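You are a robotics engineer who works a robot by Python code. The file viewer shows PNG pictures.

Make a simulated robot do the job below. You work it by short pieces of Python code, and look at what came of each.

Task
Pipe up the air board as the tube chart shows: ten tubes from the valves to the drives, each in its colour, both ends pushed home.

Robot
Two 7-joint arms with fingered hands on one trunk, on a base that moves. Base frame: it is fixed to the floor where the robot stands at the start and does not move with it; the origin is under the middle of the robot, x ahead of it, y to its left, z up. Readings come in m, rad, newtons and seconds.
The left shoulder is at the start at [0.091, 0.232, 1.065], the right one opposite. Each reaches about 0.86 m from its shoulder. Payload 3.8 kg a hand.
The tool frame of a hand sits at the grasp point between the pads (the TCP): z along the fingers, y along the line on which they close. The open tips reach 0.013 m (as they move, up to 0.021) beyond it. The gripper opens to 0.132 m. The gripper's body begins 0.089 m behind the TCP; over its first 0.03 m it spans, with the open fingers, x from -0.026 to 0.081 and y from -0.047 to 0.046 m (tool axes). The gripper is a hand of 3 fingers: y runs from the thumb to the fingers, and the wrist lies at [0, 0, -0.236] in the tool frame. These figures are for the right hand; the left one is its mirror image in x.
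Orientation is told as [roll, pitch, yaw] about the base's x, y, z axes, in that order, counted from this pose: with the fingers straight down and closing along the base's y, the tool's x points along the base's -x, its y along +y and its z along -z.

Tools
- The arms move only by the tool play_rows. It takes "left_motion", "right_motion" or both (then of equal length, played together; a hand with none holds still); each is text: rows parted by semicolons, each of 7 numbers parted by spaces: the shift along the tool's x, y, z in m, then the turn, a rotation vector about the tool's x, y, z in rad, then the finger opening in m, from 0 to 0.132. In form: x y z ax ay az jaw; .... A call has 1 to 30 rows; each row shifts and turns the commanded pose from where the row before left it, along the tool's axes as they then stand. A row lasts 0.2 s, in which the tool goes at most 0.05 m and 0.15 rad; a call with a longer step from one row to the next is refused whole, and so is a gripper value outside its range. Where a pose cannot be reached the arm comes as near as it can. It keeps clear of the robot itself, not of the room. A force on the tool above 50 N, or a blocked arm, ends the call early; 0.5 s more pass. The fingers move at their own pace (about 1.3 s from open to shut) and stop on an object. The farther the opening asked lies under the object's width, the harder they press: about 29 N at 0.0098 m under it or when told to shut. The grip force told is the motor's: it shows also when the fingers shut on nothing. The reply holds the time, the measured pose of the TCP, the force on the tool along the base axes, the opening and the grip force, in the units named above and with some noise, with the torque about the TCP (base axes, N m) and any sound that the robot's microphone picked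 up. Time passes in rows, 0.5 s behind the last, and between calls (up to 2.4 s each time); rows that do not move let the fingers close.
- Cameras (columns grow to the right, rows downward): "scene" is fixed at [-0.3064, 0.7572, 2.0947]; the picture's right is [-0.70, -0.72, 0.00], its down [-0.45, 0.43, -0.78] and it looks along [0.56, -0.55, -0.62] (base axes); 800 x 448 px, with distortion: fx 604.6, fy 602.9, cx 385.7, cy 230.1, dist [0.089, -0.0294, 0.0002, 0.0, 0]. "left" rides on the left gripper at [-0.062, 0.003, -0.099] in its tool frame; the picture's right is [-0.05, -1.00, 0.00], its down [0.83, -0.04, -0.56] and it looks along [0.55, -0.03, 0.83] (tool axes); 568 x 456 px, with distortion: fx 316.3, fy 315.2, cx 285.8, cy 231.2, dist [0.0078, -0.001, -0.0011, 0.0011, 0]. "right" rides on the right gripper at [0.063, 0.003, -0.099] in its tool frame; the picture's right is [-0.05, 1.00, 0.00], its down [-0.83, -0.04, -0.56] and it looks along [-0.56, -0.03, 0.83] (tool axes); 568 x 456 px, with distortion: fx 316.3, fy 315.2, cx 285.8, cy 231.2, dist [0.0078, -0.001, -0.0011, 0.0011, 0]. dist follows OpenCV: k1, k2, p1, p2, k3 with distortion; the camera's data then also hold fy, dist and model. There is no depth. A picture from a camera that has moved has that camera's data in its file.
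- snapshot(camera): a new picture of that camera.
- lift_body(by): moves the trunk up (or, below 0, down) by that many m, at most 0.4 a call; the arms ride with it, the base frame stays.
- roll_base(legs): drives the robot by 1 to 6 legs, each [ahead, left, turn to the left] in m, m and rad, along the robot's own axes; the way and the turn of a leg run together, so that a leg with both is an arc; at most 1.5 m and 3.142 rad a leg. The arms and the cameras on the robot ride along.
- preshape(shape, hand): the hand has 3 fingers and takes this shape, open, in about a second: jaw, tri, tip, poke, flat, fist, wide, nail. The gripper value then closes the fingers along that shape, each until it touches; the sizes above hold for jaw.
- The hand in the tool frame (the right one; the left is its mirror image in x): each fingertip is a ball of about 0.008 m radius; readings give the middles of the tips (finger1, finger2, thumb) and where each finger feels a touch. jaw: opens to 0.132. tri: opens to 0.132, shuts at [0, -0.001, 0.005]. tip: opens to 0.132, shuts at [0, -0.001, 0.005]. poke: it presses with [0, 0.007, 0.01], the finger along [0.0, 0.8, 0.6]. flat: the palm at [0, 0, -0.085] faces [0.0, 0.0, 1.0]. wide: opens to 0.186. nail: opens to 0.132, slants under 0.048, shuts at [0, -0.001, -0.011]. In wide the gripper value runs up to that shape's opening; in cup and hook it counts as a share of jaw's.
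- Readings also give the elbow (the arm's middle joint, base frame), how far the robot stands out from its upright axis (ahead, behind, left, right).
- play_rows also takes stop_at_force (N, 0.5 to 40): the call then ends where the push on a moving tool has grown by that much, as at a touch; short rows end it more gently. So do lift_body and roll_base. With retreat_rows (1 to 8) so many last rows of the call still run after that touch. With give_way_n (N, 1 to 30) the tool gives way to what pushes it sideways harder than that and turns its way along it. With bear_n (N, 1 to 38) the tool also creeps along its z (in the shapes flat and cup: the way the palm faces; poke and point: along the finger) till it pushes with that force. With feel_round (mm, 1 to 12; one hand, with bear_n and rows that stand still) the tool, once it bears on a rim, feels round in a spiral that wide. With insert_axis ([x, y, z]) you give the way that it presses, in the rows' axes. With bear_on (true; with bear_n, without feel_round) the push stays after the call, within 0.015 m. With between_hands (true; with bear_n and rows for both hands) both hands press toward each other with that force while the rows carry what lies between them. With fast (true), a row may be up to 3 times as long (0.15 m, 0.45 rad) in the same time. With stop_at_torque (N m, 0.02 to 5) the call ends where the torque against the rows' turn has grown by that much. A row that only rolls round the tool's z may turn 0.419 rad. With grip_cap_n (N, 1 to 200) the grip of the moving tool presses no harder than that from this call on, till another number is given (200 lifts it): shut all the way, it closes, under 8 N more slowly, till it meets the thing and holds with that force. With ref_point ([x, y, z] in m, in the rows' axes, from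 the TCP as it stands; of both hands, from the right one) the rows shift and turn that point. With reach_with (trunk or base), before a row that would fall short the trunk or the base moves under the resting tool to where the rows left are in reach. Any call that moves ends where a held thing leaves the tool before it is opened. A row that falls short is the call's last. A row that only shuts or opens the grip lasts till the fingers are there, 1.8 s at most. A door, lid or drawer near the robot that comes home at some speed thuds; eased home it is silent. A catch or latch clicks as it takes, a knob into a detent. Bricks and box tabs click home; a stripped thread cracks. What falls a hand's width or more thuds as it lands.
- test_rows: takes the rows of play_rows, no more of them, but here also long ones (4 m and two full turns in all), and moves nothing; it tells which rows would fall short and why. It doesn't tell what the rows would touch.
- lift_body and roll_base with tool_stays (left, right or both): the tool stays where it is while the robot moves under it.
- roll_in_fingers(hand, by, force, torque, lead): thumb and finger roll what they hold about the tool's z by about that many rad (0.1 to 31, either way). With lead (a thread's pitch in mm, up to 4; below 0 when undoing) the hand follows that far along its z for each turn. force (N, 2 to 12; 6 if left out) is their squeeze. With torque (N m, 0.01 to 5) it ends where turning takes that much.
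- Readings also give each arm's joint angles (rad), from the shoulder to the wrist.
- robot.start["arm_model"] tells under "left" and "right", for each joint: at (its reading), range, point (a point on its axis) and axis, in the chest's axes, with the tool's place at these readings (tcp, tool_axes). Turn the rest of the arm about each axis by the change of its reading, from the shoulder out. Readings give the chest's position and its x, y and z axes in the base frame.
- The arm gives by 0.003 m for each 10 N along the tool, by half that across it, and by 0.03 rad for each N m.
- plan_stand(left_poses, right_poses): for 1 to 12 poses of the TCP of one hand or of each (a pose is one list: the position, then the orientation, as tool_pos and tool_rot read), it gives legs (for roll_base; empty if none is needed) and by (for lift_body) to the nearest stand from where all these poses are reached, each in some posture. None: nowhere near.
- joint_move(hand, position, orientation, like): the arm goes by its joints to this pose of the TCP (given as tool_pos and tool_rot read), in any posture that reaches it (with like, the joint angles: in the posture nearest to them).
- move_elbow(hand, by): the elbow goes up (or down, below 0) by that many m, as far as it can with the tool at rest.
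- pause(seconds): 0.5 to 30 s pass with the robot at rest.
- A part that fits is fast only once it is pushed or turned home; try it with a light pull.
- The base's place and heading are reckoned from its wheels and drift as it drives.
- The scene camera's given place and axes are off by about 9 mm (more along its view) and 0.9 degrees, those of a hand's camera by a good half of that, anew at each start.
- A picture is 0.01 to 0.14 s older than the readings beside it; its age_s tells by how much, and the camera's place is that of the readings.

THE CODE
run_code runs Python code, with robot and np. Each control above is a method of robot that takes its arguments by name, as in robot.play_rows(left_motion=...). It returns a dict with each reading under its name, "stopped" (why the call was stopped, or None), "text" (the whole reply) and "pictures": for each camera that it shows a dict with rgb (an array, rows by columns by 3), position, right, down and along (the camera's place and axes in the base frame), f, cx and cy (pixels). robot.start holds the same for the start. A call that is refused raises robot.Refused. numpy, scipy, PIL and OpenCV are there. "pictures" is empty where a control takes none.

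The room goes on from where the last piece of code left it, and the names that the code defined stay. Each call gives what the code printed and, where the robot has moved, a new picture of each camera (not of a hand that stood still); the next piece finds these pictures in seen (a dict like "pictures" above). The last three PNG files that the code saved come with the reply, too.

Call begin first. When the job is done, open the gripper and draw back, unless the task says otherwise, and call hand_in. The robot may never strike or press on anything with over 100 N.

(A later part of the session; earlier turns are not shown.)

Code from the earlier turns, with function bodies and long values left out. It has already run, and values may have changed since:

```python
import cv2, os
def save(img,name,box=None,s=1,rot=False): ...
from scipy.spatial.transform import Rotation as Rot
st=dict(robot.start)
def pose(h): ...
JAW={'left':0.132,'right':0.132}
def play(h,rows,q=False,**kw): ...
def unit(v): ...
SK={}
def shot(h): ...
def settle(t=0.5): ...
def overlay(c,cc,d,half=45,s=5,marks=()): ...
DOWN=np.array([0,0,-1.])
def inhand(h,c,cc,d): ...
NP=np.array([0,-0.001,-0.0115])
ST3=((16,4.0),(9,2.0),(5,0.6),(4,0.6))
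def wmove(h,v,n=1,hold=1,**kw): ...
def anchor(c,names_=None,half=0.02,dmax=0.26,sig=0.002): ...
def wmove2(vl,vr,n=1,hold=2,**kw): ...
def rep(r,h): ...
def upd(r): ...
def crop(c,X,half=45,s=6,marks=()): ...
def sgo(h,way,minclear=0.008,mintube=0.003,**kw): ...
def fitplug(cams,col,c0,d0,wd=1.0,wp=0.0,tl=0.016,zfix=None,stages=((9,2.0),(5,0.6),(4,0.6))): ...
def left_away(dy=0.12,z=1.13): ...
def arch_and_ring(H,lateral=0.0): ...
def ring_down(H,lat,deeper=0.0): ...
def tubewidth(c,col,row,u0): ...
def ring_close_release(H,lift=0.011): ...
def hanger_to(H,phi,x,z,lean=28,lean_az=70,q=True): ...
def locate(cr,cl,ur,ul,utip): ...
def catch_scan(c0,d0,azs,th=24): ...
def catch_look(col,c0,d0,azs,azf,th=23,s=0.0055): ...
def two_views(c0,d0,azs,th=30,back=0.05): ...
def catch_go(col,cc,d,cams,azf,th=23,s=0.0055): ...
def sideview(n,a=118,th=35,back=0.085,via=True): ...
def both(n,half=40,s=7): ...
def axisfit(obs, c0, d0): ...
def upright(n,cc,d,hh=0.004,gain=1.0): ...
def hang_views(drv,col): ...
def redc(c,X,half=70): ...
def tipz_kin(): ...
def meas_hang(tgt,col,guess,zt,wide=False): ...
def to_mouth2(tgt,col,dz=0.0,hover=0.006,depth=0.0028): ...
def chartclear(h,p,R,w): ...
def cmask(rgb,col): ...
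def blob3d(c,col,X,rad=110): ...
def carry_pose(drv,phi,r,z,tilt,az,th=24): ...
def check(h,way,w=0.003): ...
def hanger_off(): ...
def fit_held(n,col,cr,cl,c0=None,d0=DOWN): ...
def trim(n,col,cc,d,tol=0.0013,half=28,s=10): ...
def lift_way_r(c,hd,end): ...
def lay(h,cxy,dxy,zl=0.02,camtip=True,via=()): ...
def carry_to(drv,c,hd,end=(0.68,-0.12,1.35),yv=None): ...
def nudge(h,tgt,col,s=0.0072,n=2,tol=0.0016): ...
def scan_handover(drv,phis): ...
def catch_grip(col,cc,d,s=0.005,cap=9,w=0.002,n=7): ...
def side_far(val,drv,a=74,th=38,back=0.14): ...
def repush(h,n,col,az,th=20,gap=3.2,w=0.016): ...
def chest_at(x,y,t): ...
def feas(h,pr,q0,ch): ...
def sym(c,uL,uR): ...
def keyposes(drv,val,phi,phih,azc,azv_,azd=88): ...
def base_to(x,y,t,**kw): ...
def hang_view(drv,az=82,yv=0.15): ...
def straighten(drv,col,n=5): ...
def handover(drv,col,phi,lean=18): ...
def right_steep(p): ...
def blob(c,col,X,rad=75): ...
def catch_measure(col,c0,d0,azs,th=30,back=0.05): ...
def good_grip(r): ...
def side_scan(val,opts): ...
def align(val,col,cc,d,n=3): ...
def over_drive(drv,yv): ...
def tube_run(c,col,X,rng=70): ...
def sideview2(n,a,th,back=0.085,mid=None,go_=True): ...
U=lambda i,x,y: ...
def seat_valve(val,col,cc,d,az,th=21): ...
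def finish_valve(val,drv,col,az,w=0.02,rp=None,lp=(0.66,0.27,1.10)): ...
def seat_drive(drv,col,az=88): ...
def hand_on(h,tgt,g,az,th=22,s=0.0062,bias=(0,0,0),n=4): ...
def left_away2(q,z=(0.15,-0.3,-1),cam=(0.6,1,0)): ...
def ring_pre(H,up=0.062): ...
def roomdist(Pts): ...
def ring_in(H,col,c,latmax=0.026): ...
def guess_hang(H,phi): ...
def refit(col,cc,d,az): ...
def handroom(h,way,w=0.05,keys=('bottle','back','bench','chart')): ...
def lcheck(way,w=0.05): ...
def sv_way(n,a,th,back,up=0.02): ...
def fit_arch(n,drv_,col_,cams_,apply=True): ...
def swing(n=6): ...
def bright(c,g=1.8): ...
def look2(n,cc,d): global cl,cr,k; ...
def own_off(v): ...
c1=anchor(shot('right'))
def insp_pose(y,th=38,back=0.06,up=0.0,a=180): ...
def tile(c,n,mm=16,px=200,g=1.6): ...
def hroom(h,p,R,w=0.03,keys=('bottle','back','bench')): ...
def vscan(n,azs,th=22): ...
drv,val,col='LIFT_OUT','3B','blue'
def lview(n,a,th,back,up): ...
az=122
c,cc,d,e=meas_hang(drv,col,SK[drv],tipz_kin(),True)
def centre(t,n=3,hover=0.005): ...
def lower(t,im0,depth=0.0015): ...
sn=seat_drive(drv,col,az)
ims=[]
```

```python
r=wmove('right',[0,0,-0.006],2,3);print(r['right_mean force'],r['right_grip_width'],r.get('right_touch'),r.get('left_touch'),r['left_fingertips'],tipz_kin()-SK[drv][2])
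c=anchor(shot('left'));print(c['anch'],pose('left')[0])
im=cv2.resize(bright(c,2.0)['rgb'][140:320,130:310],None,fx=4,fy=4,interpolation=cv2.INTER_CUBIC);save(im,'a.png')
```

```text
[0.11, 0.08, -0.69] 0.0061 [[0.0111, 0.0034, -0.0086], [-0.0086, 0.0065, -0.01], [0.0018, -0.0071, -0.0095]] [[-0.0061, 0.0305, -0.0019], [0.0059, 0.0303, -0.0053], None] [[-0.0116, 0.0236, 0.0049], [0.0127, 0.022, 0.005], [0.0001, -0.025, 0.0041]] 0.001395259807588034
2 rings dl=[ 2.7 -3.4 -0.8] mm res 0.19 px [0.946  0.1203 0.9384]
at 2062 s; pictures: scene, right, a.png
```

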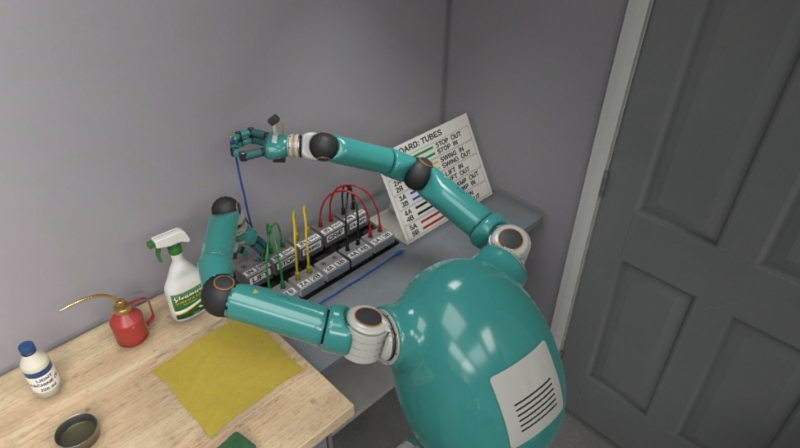

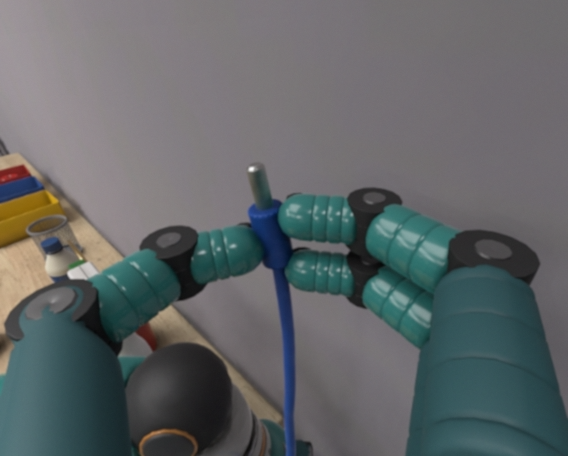

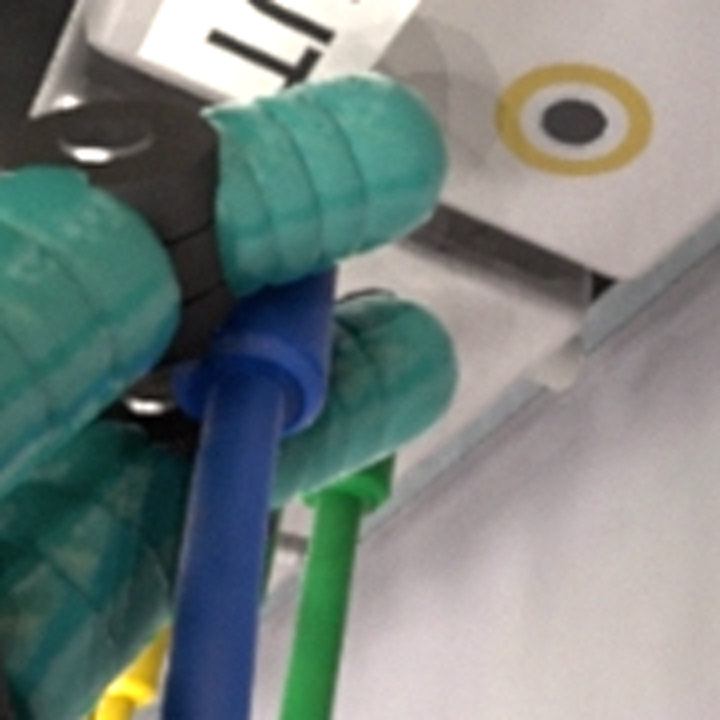

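```python
p,R=c['tp'],c['tR'];ims=[]
for d0 in ([0.1,0,1],[-0.25,-0.1,1]):
    c2,d2,e=fitplug([c],col,p+R@[0,0.0304,-0.0036],R@unit(np.array(d0)),wp=0.6,wd=0.3,stages=((6,1.5),(5,0.6),(4,0.6)));print(inhand('left',c,c2,d2),d2,e,'tip',c2+d2*0.026)
    ims.append(overlay(bright(c,2),c2,d2,60,5))
save(np.hstack(ims),'a.png');print(R.T@DOWN)
```

```text
(array([ 0.0035,  0.0292, -0.0094]), array([0.3472, 0.1527, 0.9253])) [ 0.2246 -0.647  -0.7287] 0.19503669414189748 tip [0.9297 0.0848 0.9287]
(array([ 0.0034,  0.0292, -0.0093]), array([0.3375, 0.1501, 0.9293])) [ 0.2228 -0.6392 -0.7361] 0.19570486920741897 tip [0.9297 0.085  0.9284]
[-0.3728 -0.0028  0.9279]
at 2062 s; pictures: a.png
```

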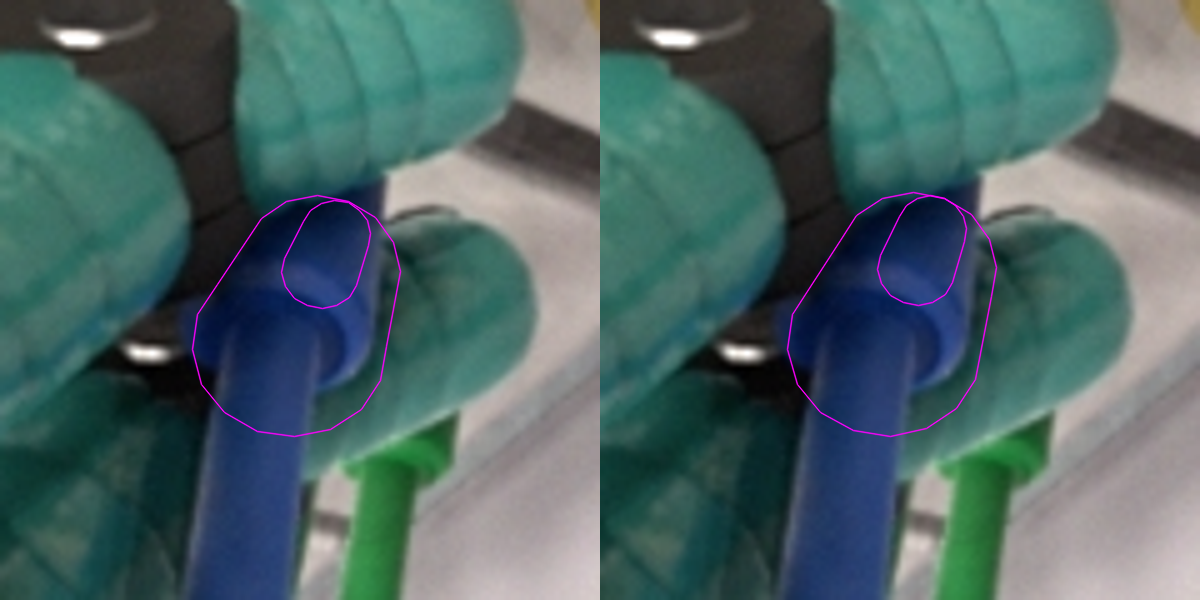

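```python
p,R=pose('left');dl=c['dl'];dT=unit(np.array([-0.12,0.12,0.98]));tipT=np.array([-0.0045,0.035,0.025])
dW=R@dT;ax=np.cross(dW,DOWN);Q=Rot.from_rotvec(unit(ax)*np.arcsin(np.linalg.norm(ax))).as_matrix();R2=Rot.from_euler('z',np.radians(8)).as_matrix()@Q@R
T=np.array([0.925,0.134,0.911+0.006]);p2=T-R2@tipT-dl;print('tip now',p+dl+R@tipT,'to',p2,R2[:,2])
lcheck([(p+[0,0,0.008],R),(p2,R2),(p2-[0,0,0.02],R2)],0.03)
pr,Rr=pose('right');print(pr+Rr@NP)
```

```text
tip now [0.9218 0.0939 0.9128] to [0.9477 0.1563 0.9472] [ 0.1697 -0.0181 -0.9853]
m 0.51 e 0.000 arm 0.036 fore-bottle hand (0.042, 'back') tubes 0.029 every row is in reach
[0.9324 0.1193 1.3047]
at 2062 s; pictures: scene
```

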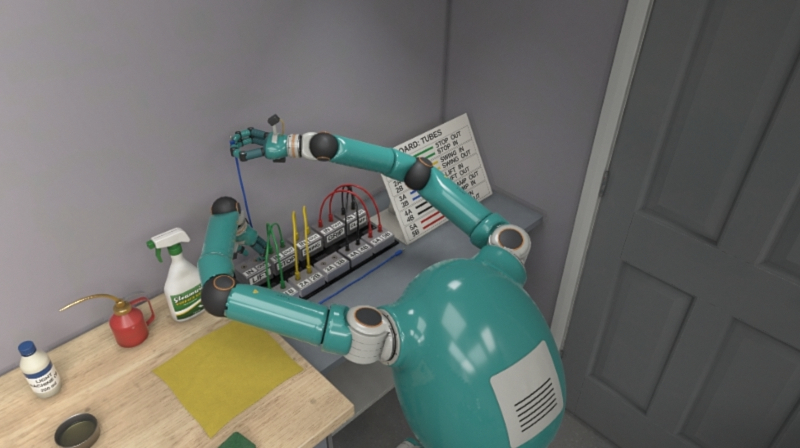

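```python
sgo('left',[(p+[0,0,0.008],R),(p2+[0,0,0.002],R2)],jaw=0.03,dp=0.008,da=0.04);wmove('right',[0.008,-0.010,-0.002],2,1);settle()
print(st['right_mean force'],st['left_mean force'],st.get('left_touch'))
z0=pose('left')[0][2]
for i in range(6):
    r=wmove('left',[0,0,-0.003],1,2);print('%.1f'%((r['left_tool_pos'][2]-z0)*1000),r['left_mean force'],r.get('left_touch'))
    if r['left_mean force'][2]>2.5: break
c=anchor(shot('left'));save(cv2.resize(bright(c,2.0)['rgb'][120:320,130:380],None,fx=3,fy=3,interpolation=cv2.INTER_CUBIC),'a.png')
```

```text
[-0.33, -0.12, 0.09] [-0.15, 0.34, -0.96] [[-0.007, 0.0301, -0.0024], [0.0058, 0.0309, -0.0038], None]
-4.0 [0.12, 0.09, -0.4] [[-0.0073, 0.0311, -0.0018], [0.0058, 0.0325, -0.004], None]
-5.8 [0.11, -0.18, 0.24] [[-0.0061, 0.0309, -0.0024], [0.0063, 0.0309, -0.0049], None]
-8.8 [0.08, -0.39, -0.19] [[-0.0056, 0.031, -0.0029], [0.0052, 0.0318, -0.0038], None]
-11.1 [0.27, 0.18, 1.79] [[-0.0061, 0.0308, -0.0017], [0.0056, 0.0313, -0.0048], None]
-12.9 [0.68, 0.05, 4.61] [[-0.0069, 0.0297, -0.0031], [0.0065, 0.0305, -0.0037], None]
at 2071 s; pictures: scene, right, left, a.png
```

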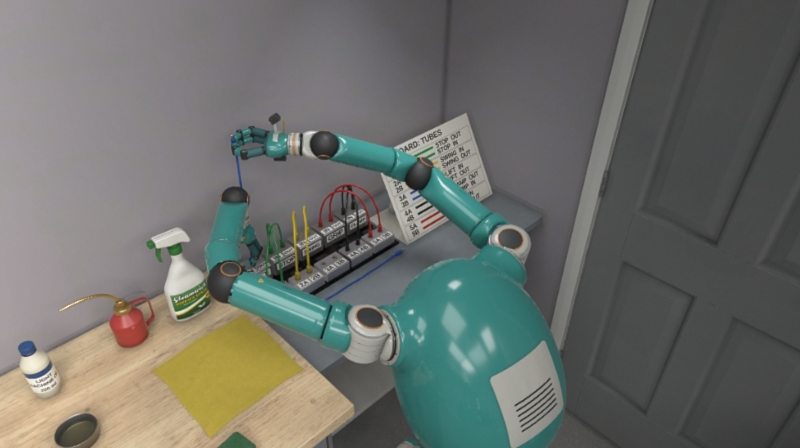

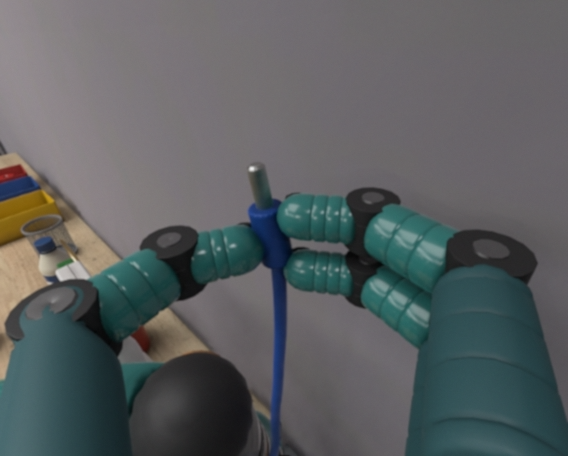

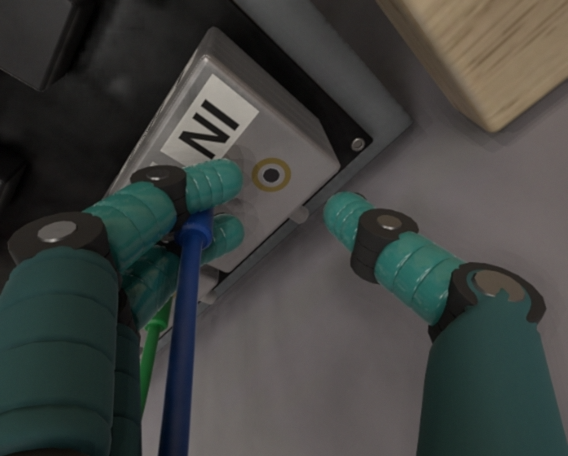

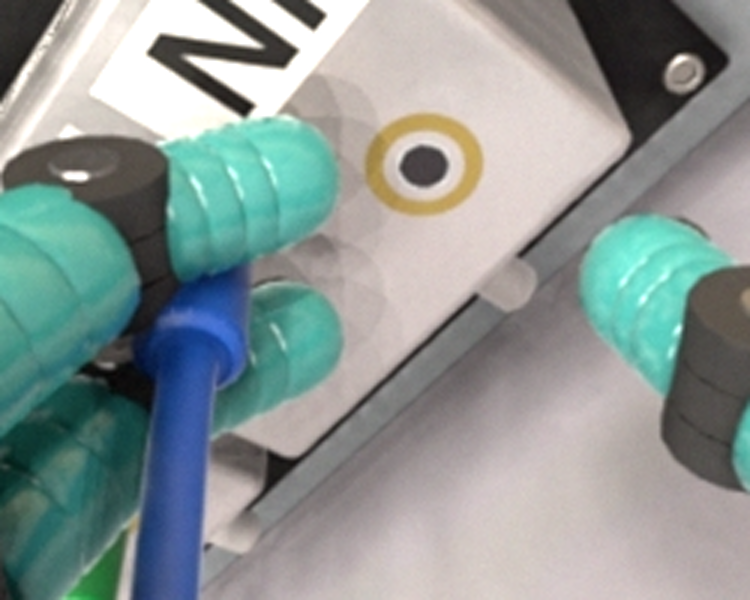

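```python
ims=[];z0=pose('left')[0][2];print(z0)
for i in range(9):
    r=wmove('left',[0,0,-0.003],1,2);print('%.1f'%((r['left_tool_pos'][2]-z0)*1000),r['left_mean force'],r.get('left_touch'),r.get('heard'))
    ims.append(bright(shot('left'),1.8)['rgb'][150:310,130:270]);t_=r.get('left_touch')
    if r['left_mean force'][2]>23 or t_ is None or any(x is not None and x[2]>0.008 for x in t_): break
save(np.hstack(ims[-6:]),'a.png',None,1.6)
```

```text
0.9366
-5.3 [-0.23, -0.03, 2.43] [[-0.0057, 0.0308, -0.0012], [0.0061, 0.0306, -0.003], None] None
-5.6 [-0.62, 0.01, 4.79] [[-0.0054, 0.0298, -0.0017], [0.0058, 0.0296, -0.0038], None] None
-6.7 [-0.23, -0.38, 8.54] [[-0.0076, 0.0306, -0.0008], [0.0062, 0.0297, -0.0041], None] None
-7.9 [-0.5, -1.29, 10.9] [[-0.0124, 0.025, 0.0066], [0.0063, 0.0311, -0.0028], None] None
-8.2 [-1.89, -0.37, 15.79] [[-0.0132, 0.0249, 0.0081], [0.0058, 0.0312, -0.003], None] None
at 2076 s; pictures: scene, right, left, a.png
```

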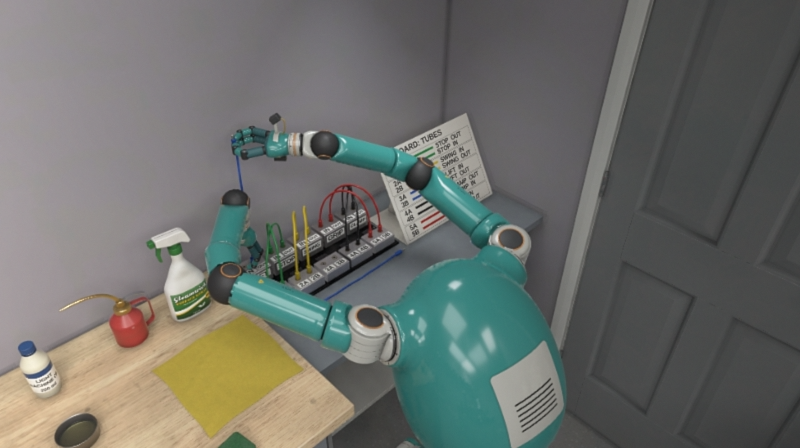

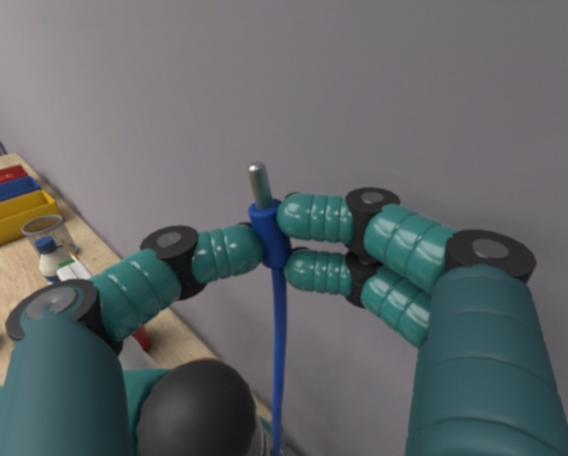

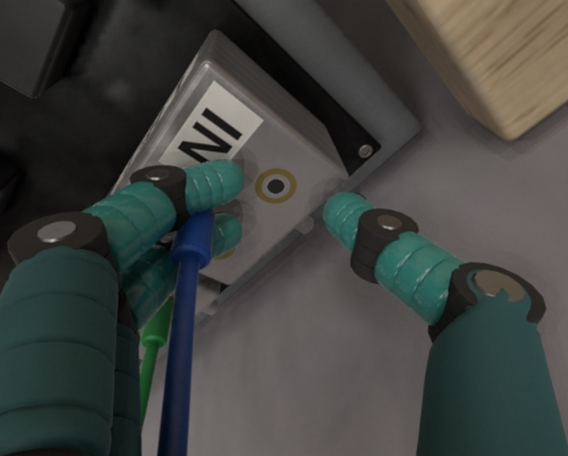

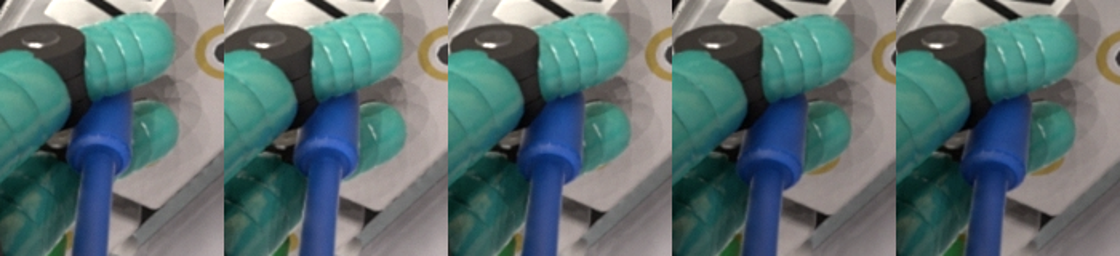

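```python
r=wmove('left',[0,0,0.009],3,2);print(r['left_mean force'],r.get('left_touch'),pose('left')[0])
for i in range(8):
    r=wmove('right',[0,0,0.002],1,2);print('%.1f'%((tipz_kin()-0.911)*1000),r['right_mean force'],r['right_grip_width'],r.get('left_touch'))
    if r['right_mean force'][2]<-1.5: break
    if r.get('left_touch') is None: break
save(bright(shot('left'),1.8)['rgb'][120:330,110:380],'a.png',None,3)
```

```text
[0.27, 0.3, 3.58] [[-0.0078, 0.0303, 0.0016], [0.0061, 0.0313, -0.0042], None] [0.9479 0.1573 0.9302]
1.6 [-0.3, 0.45, -3.41] 0.0043 [[-0.007, 0.0302, -0.0018], [0.0062, 0.0299, -0.0045], None]
at 2079 s; pictures: scene, right, a.png
```

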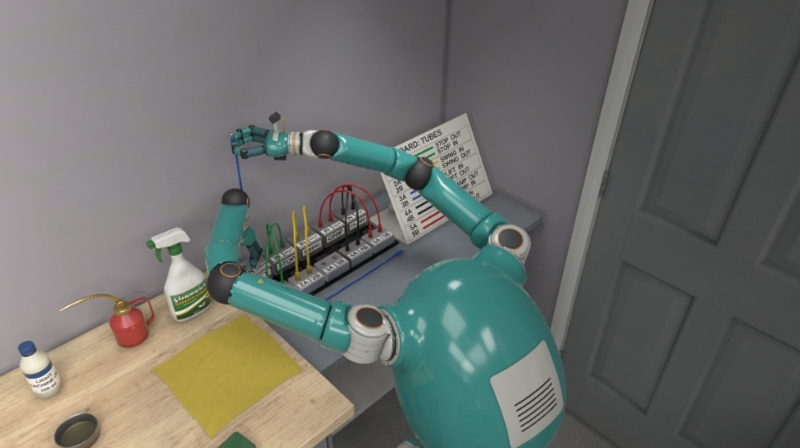

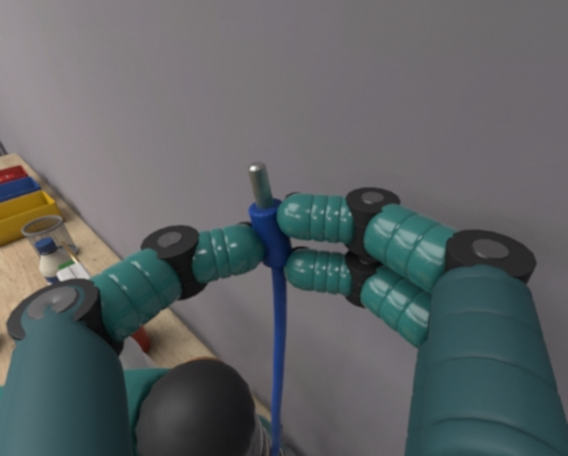

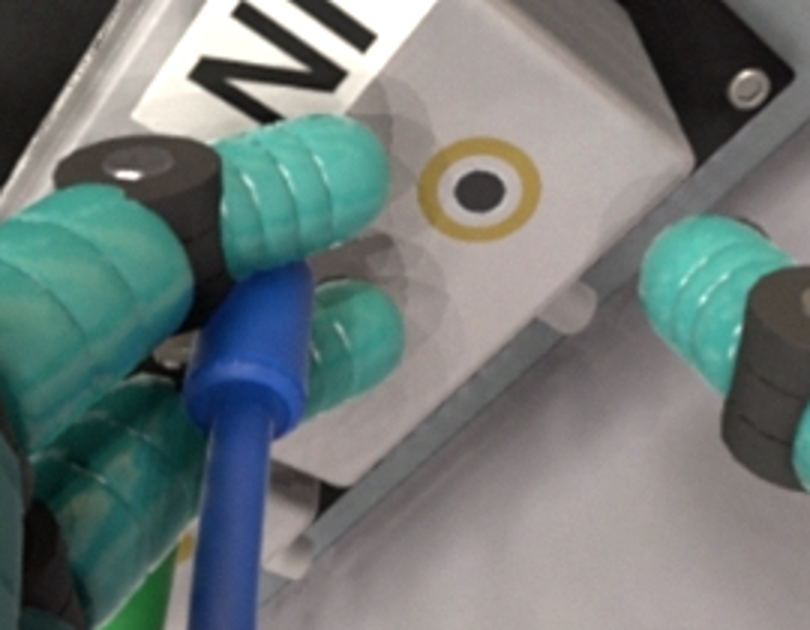

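```python
r=wmove('right',[0,0,-0.006],2,2);rep(r,'right');print(r['right_fingertips'],r['right_mean force'])
p,R=pose('left');print(R.T@DOWN,p)
pin=np.array([0,0.0304,-0.0035]);Pw=p+R@pin
nT=unit(np.array([-0.03,0.42,0.9]));nW=R@nT;ax=np.cross(nW,DOWN);Q=Rot.from_rotvec(unit(ax)*np.arcsin(np.linalg.norm(ax))).as_matrix();R2=Q@R
P2=Pw+[0.004,0.02,0.005];p2=P2-R2@pin;print(Pw,p2,R2[:,2])
lcheck([(p+[0,0,0.006],R),(p2,R2),(p2-[0,0,0.016],R2)],0.03)
```

```text
p [0.9507 0.1181 1.2995] F [-0.16, 0.05, -0.03] w 0.0045 g 6.9   [[0.0107, 0.0042, -0.0084], [-0.0079, 0.0065, -0.0086], [0.0028, -0.0065, -0.008]]
[[0.0118, 0.0096, -0.0115], [-0.0127, 0.0098, -0.0097], [-0.0002, -0.0128, -0.0121]] [-0.16, 0.05, -0.03]
[-0.1197  0.1228  0.9852] [0.9464 0.1575 0.9299]
[0.9224 0.1385 0.9296] [0.9494 0.1762 0.9443] [ 0.3545  0.2322 -0.9058]
m 0.51 e 0.000 arm 0.055 cam-bottle hand (0.04, 'bench') tubes 0.015 every row is in reach
at 2080 s; pictures: scene, right
```

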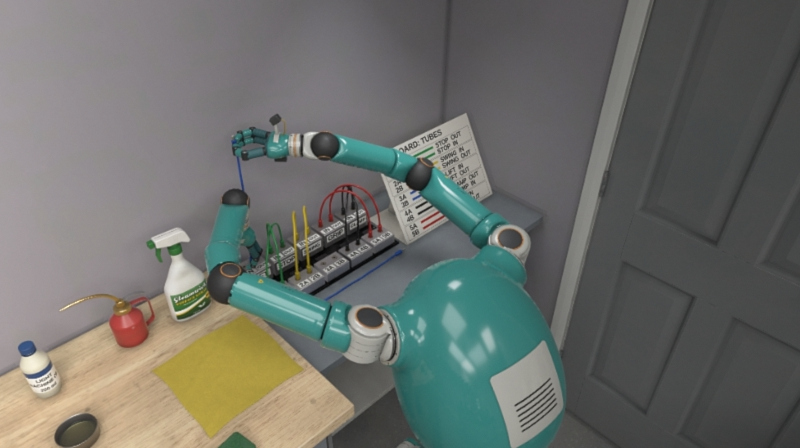

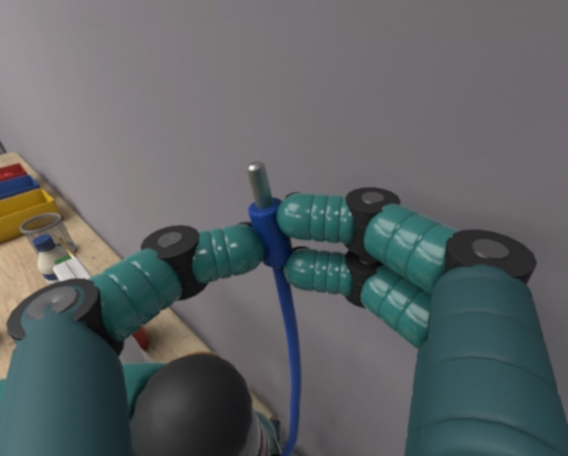

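```python
def lrot(Qw,Pw,dz):
    p,R=pose('left');p2=Pw+Qw@(p-Pw)+[0,0,dz];v=R.T@(p2-p);w=Rot.from_matrix(R.T@Qw@R).as_rotvec()
    return play('left',[list(v/2)+list(w/2)+[JAW['left']]]*2+[[0,0,0,0,0,0,JAW['left']]]*2,q=True)
r=wmove('left',[0,0,-0.003],1,2);print(r['left_mean force'],r.get('left_touch'))
ims=[];Qs=Rot.from_rotvec(Rot.from_matrix(Q).as_rotvec()/5).as_matrix()
for i in range(7):
    p,R=pose('left');F=r['left_mean force'][2]
    r=lrot(Qs if i<5 else np.eye(3),p+R@pin,-0.0008-np.clip((9-F)*0.0004,-0.001,0.002));t_=r.get('left_touch')
    print(i,'%.4f'%(pose('left')[0]+pose('left')[1]@pin)[2],r['left_mean force'],t_,r.get('heard'))
    ims.append(bright(shot('left'),1.8)['rgb'][150:330,120:270])
    if t_ is None or not any(x is not None and x[2]<0.002 for x in t_): break
save(np.hstack(ims[-5:]),'a.png',None,1.6);rep(st,'right')
```

```text
[-0.43, -1.56, 4.99] [[-0.0108, 0.0264, 0.0045], [0.0058, 0.0294, -0.0028], None]
0 0.9274 [-0.68, 0.09, 7.06] [[-0.0091, 0.0286, 0.0013], [0.0061, 0.0293, -0.0047], None] None
1 0.9269 [-1.46, 0.09, 10.15] [[-0.0096, 0.027, 0.0033], [0.0061, 0.0303, -0.0024], None] None
2 0.9256 [-0.58, 0.02, 9.8] [[-0.0096, 0.0275, 0.0004], [0.0066, 0.0308, -0.0041], None] None
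3 0.9256 [0.04, -0.75, 8.91] [[-0.008, 0.029, -0.0021], [0.0058, 0.0301, -0.0039], None] None
4 0.9229 [-0.33, -1.45, 5.97] [[-0.0144, 0.0223, 0.013], [0.0072, 0.0299, -0.0083], None] None
5 0.9215 [-1.37, -1.56, 8.82] [[-0.016, 0.0208, 0.0142], [0.0078, 0.0235, 0.0083], None] None
  p [0.9486 0.1166 1.2989] F [-0.4, -0.4, 0.5] w 0.0046 g 6.2   None
at 2088 s; pictures: scene, right, left, a.png
```

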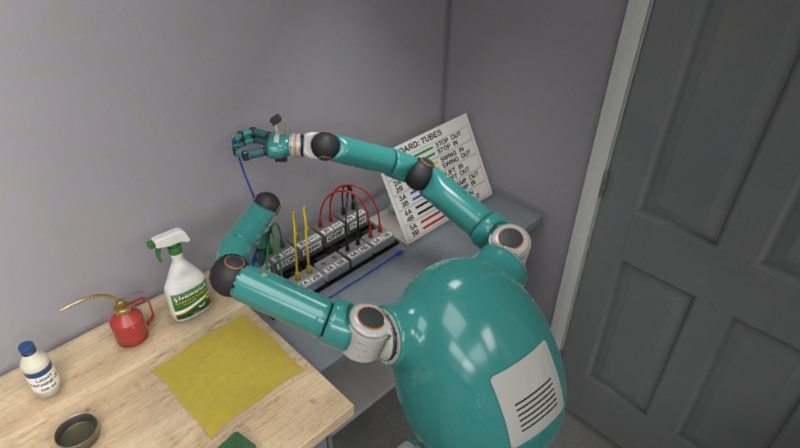

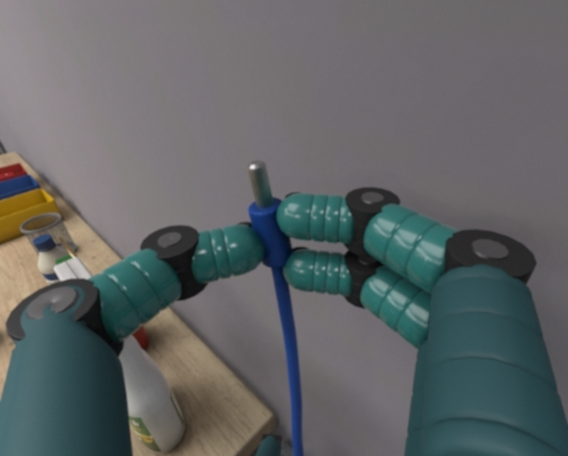

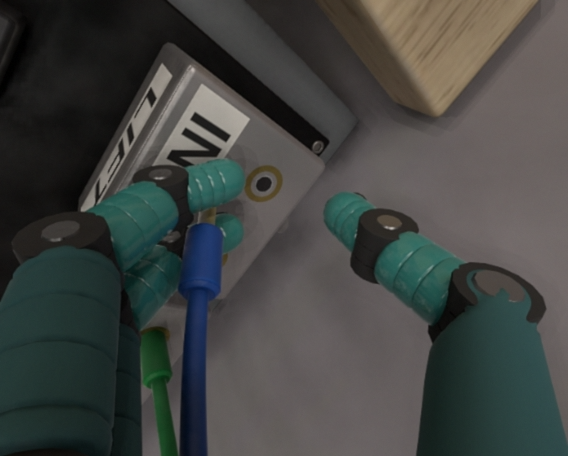

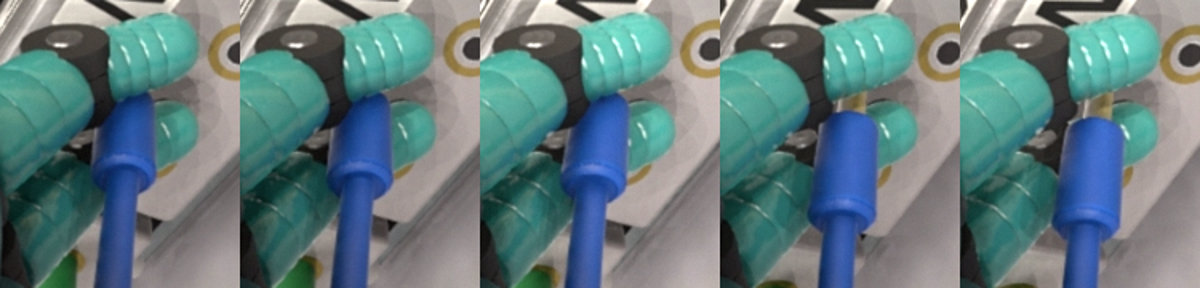

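```python
for i in range(8):
    r=wmove('right',[0,0,0.004 if i<5 else 0.008],1,2);print('%.1f'%((tipz_kin()-0.911)*1000),r['right_mean force'],r['right_grip_width'])
    if r['right_mean force'][2]<-1.3: break
if r['right_mean force'][2]>-1.3: r=wmove('left',[0,0,0.012],3,2);print(r['left_mean force'],r.get('left_touch'))
settle()
```

```text
0.9 [0.16, 0.12, -0.27] 0.0046
4.4 [-0.13, 0.26, -0.48] 0.0046
9.2 [0.28, 0.67, -0.58] 0.0046
12.0 [-0.07, -0.31, -0.1] 0.0046
15.7 [-0.21, -0.06, -0.38] 0.0046
25.1 [0.03, -0.48, -0.48] 0.0046
33.0 [-0.29, -0.11, -0.27] 0.0046
41.0 [-0.06, 0.3, -0.2] 0.0046
[0.41, 0.35, 1.51] None
at 2099 s; pictures: scene, right, left
```

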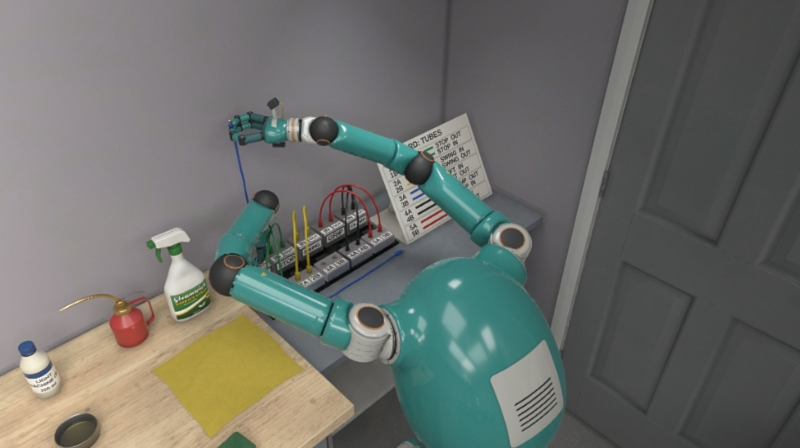

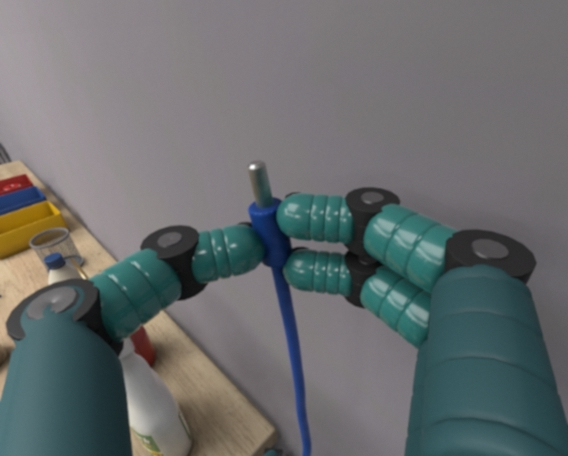

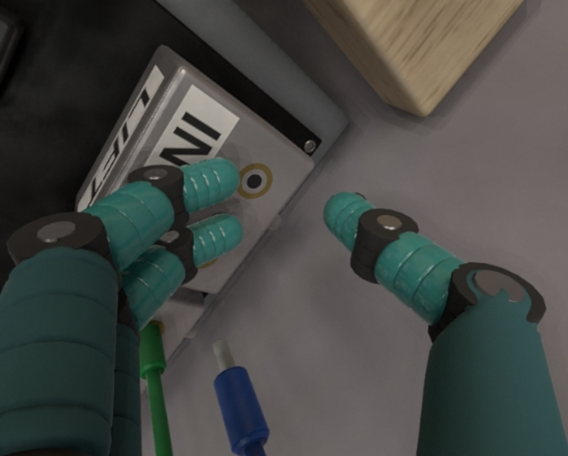

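```python
pv,Rv=lview(drv,138,17,0.04,0.012);lcheck([(pose('left')[0]+[-0.004,0.004,0.012],pose('left')[1]),(pv,Rv)],0.03)
sgo('left',[(pose('left')[0]+[-0.004,0.004,0.012],pose('left')[1]),(pv,Rv)],jaw=0.03,dp=0.012,da=0.06)
wmove('right',[0,0,0.008-(tipz_kin()-0.911)],6,1);settle(5)
c1,cc,d,e=meas_hang(drv,col,SK[drv],tipz_kin(),True);print(np.round((cc+d*0.026-SK[drv])*1000,1),d,e,c1['anch'])
pv2,Rv2=lview(drv,100,14,0.036,0.006);lcheck([(pv2,Rv2)],0.03);save(overlay(c1,cc,d,65,6,[SK[drv]]),'a.png')
```

```text
m 0.50 e 0.000 arm 0.054 fore-bottle hand (0.06, 'back') tubes -0.000 every row is in reach
track left margin 0.50 err 0.0000 clear 0.054 fore-bottle [ 2.16  1.36 -1.38  1.55 -1.32  1.39  1.6 ] [0.63 0.37 1.15]
tubes (np.float64(-1.2072754609184291e-06), '1A at z1.04 toolz -112')
Traceback (most recent call last):
  File "code303", line 2, in <module>
    sgo('left',[(pose('left')[0]+[-0.004,0.004,0.012],pose('left')[1]),(pv,Rv)],jaw=0.03,dp=0.012,da=0.06)
    ~~~^^^^^^^^^^^^^^^^^^^^^^^^^^^^^^^^^^^^^^^^^^^^^^^^^^^^^^^^^^^^^^^^^^^^^^^^^^^^^^^^^^^^^^^^^^^^^^^^^^^
  File "code79", line 9, in sgo
    if e>0.004 or cl[0]<minclear or tc[0]<mintube: track(h,way);print('tubes',tc);raise RuntimeError('path not safe')
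                                                                                  ^^^^^^^^^^^^^^^^^^^^^^^^^^^^^^^^^^^
RuntimeError: path not safe
at 2099 s; pictures: scene
```

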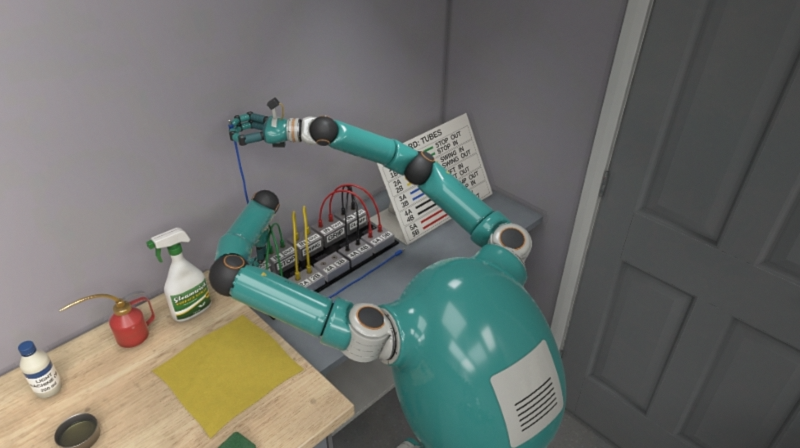

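```python
pv,Rv=lview(drv,134,17,0.04,0.012)
sgo('left',[(pose('left')[0]+[0.0,0.012,0.01],pose('left')[1]),(pv,Rv)],jaw=0.03,dp=0.012,da=0.06,mintube=-0.002)
wmove('right',[0,0,0.008-(tipz_kin()-0.911)],6,1);settle(5)
c1,cc,d,e=meas_hang(drv,col,SK[drv],tipz_kin(),True);print(np.round((cc+d*0.026-SK[drv])*1000,1),d,e,c1['anch'])
pv2,Rv2=lview(drv,98,13,0.036,0.004);lcheck([(pv2,Rv2)],0.03);save(overlay(c1,cc,d,65,6,[SK[drv]]),'a.png')
```

```text
[  7.3 -13.6   6.3] [ 0.011  -0.0008 -0.9999] 0.07012597734062473 2 rings dl=[ 2.6 -3.2 -0.9] mm res 0.31 px
m 0.42 e 0.000 arm 0.027 fore-bottle hand (0.029, 'back') tubes 0.018 every row is in reach
at 2108 s; pictures: scene, right, left, a.png
```

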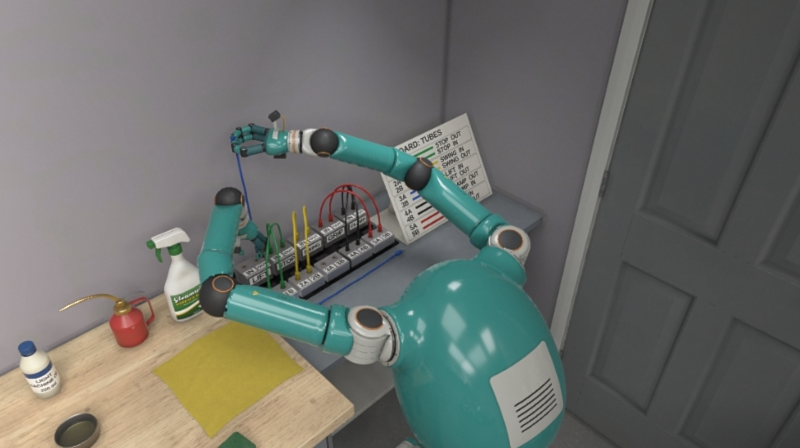

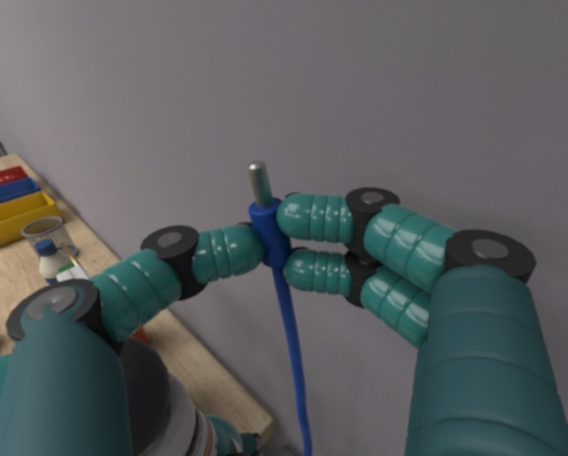

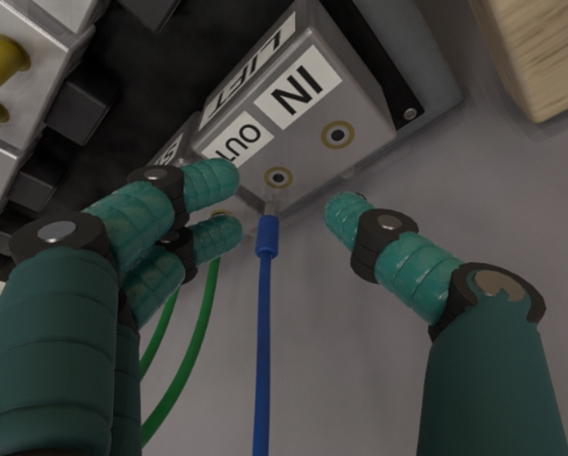

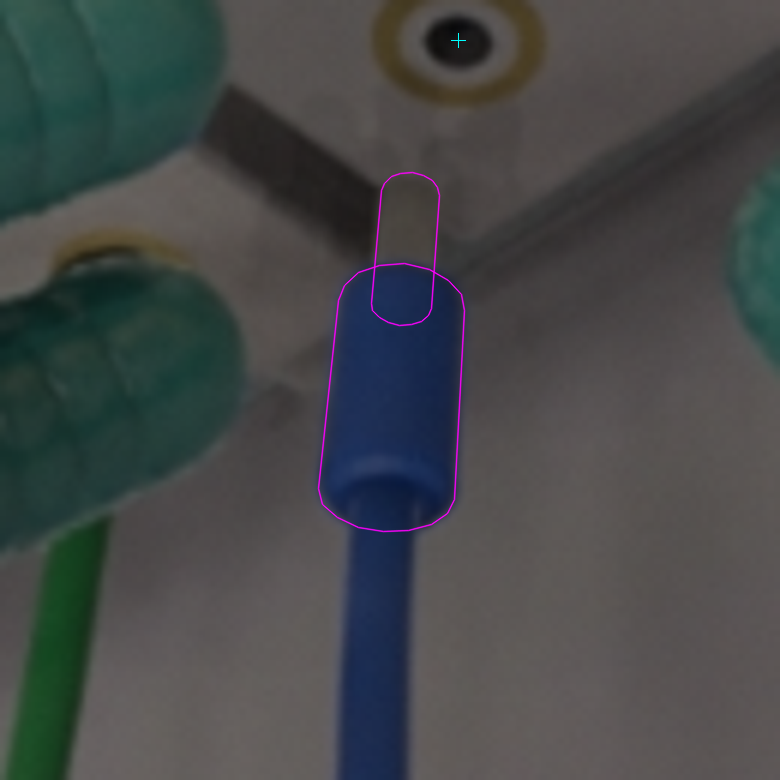

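```python
t=cc+d*0.026-SK[drv];wmove('right',np.array([0,0,0.006])-t,7,1);settle(6)
c1,cc,d,e=meas_hang(drv,col,SK[drv],tipz_kin());print(np.round((cc+d*0.026-SK[drv])*1000,1),c1['anch'])
sgo('left',[(pv2,Rv2)],jaw=0.03,dp=0.012,da=0.06,minclear=0.02);settle(1)
c2,cc2,d2,e=meas_hang(drv,col,SK[drv],tipz_kin());print(np.round((cc2+d2*0.026-SK[drv])*1000,1),c2['anch'])
cc,d,e=fitplug([c1,c2],col,cc,d,wd=4,stages=ST3);t=cc+d*0.026-SK[drv];print('both',np.round(t*1000,1),d,e,'kin %.1f'%((tipz_kin()-0.911)*1000))
save(np.hstack([overlay(bright(c_),cc,d,60,5,[SK[drv]]) for c_ in (c1,c2)]),'a.png')
```

```text
[-1.  -1.8  7.7] 2 rings dl=[ 2.1 -2.9  0.1] mm res 0.14 px
[-1.3 -2.2  7.8] 3 rings dl=[ 2.7 -2.2  0.1] mm res 0.36 px
both [-1.1 -2.   8. ] [ 0.0277 -0.0309 -0.9991] 0.1127219006023632 kin 8.2
at 2120 s; pictures: scene, right, left, a.png
```

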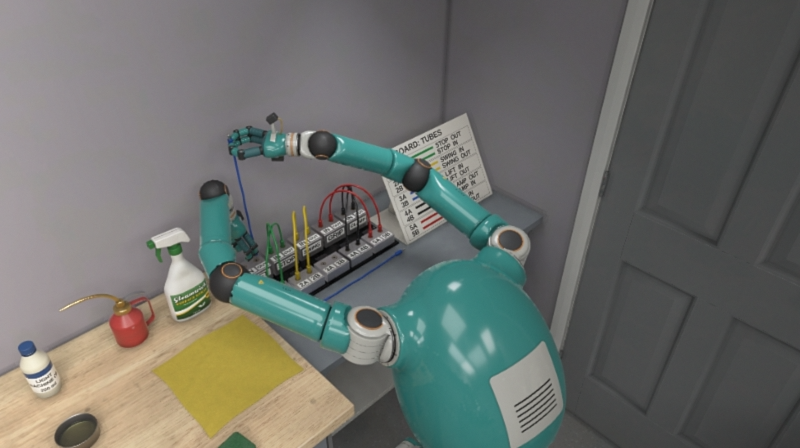

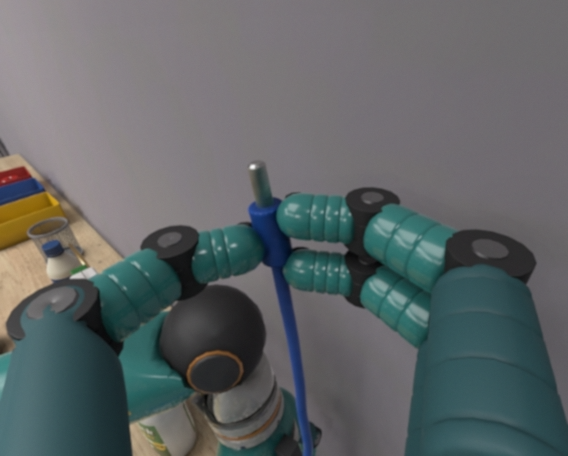

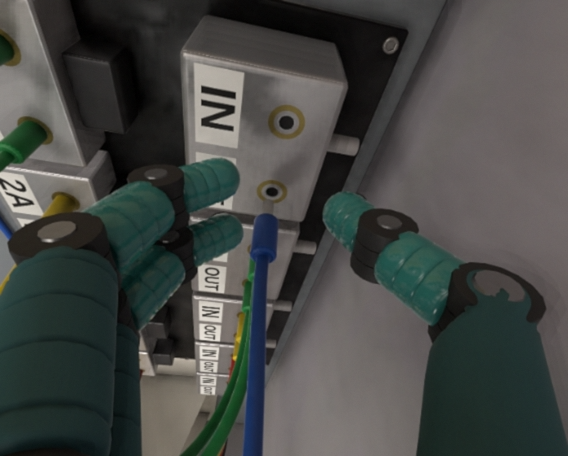

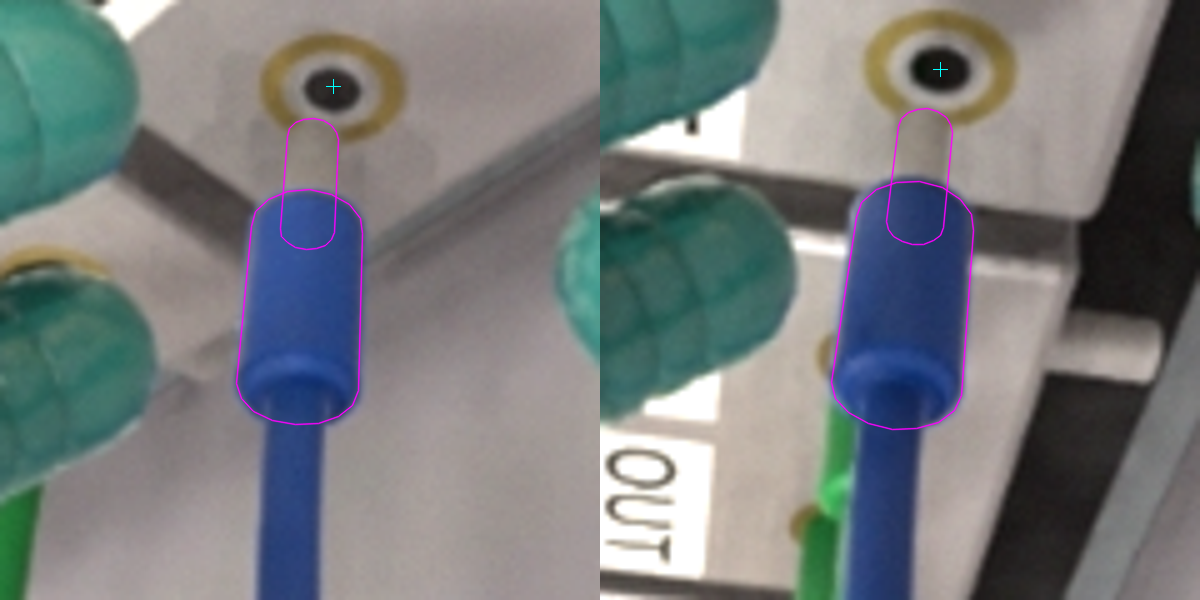

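```python
t,im0=centre(t,3,0.003)
if np.linalg.norm(t[:2])<0.0016: lower(t,im0,0.0018)
else: save(im0,'a.png')
print(pose('right')[0])
```

```text
[-0.7 -1.7  3.4] [ 0.0233 -0.0542 -0.9983] 0.12 2 rings dl=[ 2.6 -2.2  0.3] mm res 0.13 px
[ 0.6 -0.8  1.5] [ 0.0228 -0.0138 -0.9996] 0.10 2 rings dl=[ 2.6 -2.   0.9] mm res 0.15 px
 down: tip if on top [-0.2 -1.1 -0. ] gap if in mouth 14.0 [ 0.0288  0.0016 -0.9996] kin -0.0030
[0.9436 0.135  1.3003]
at 2131 s; pictures: scene, right, a.png
```

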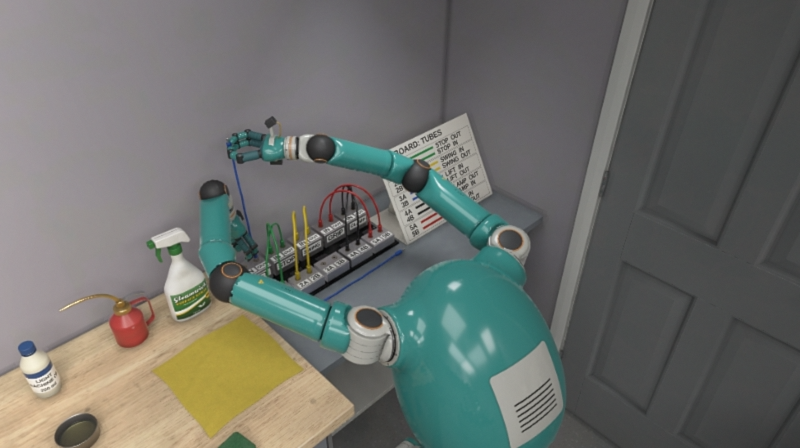

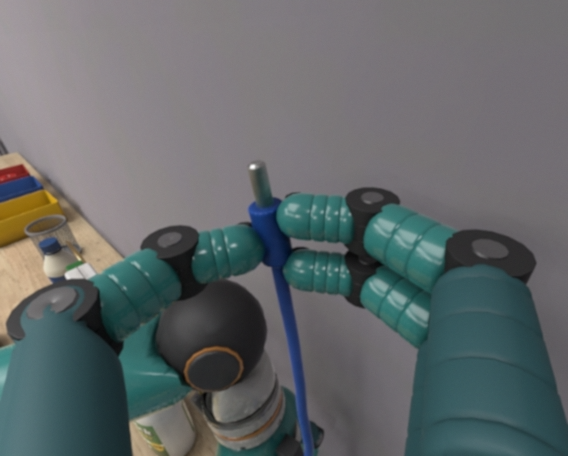

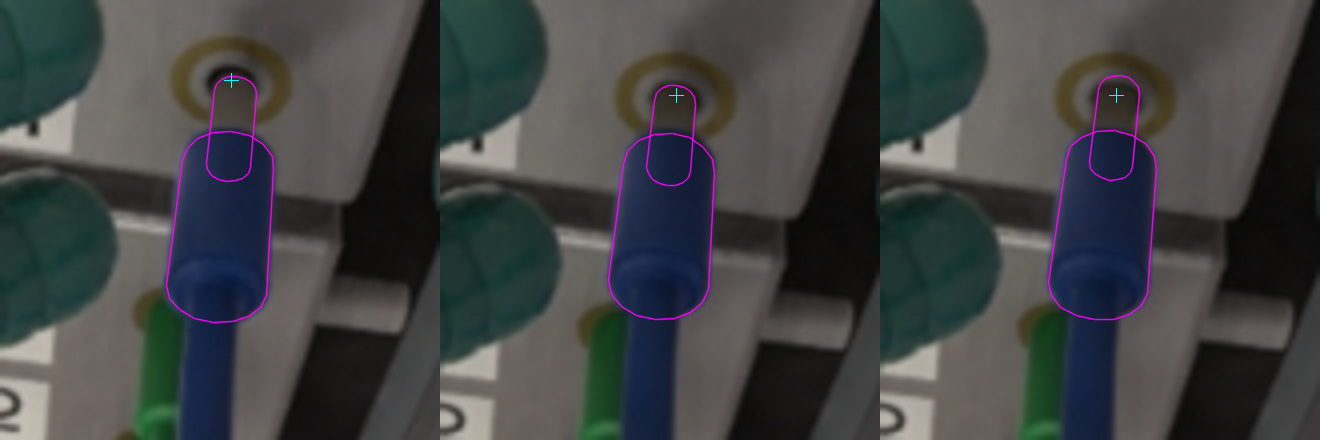

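```python
c1=anchor(shot('left'))
pv,Rv=lview(drv,132,20,0.03,-0.002);sgo('left',[(pv,Rv)],jaw=0.03,dp=0.012,da=0.06,minclear=0.02);settle()
c2=anchor(shot('left'));print(c1['anch'],c2['anch'])
cc,d,e=fitplug([c1,c2],col,SK[drv]+[0,0,0.025],DOWN,wd=1,stages=ST3);t=cc+d*0.026-SK[drv];print('both',np.round(t*1000,1),d,e)
save(np.hstack([crop(bright(c_,2),SK[drv]+[0,0,0.006],26,11)[0] for c_ in (c1,c2)]),'a.png')
```

```text
1 rings dl=[ 2.5 -1.9  1.2] mm res 0.04 px 1 rings dl=[ 0.7 -1.8  1.2] mm res 0.03 px
both [ 0.1 -0.7 -0.5] [ 0.0266 -0.0417 -0.9988] 0.107825749640528
at 2134 s; pictures: scene, left, a.png
```

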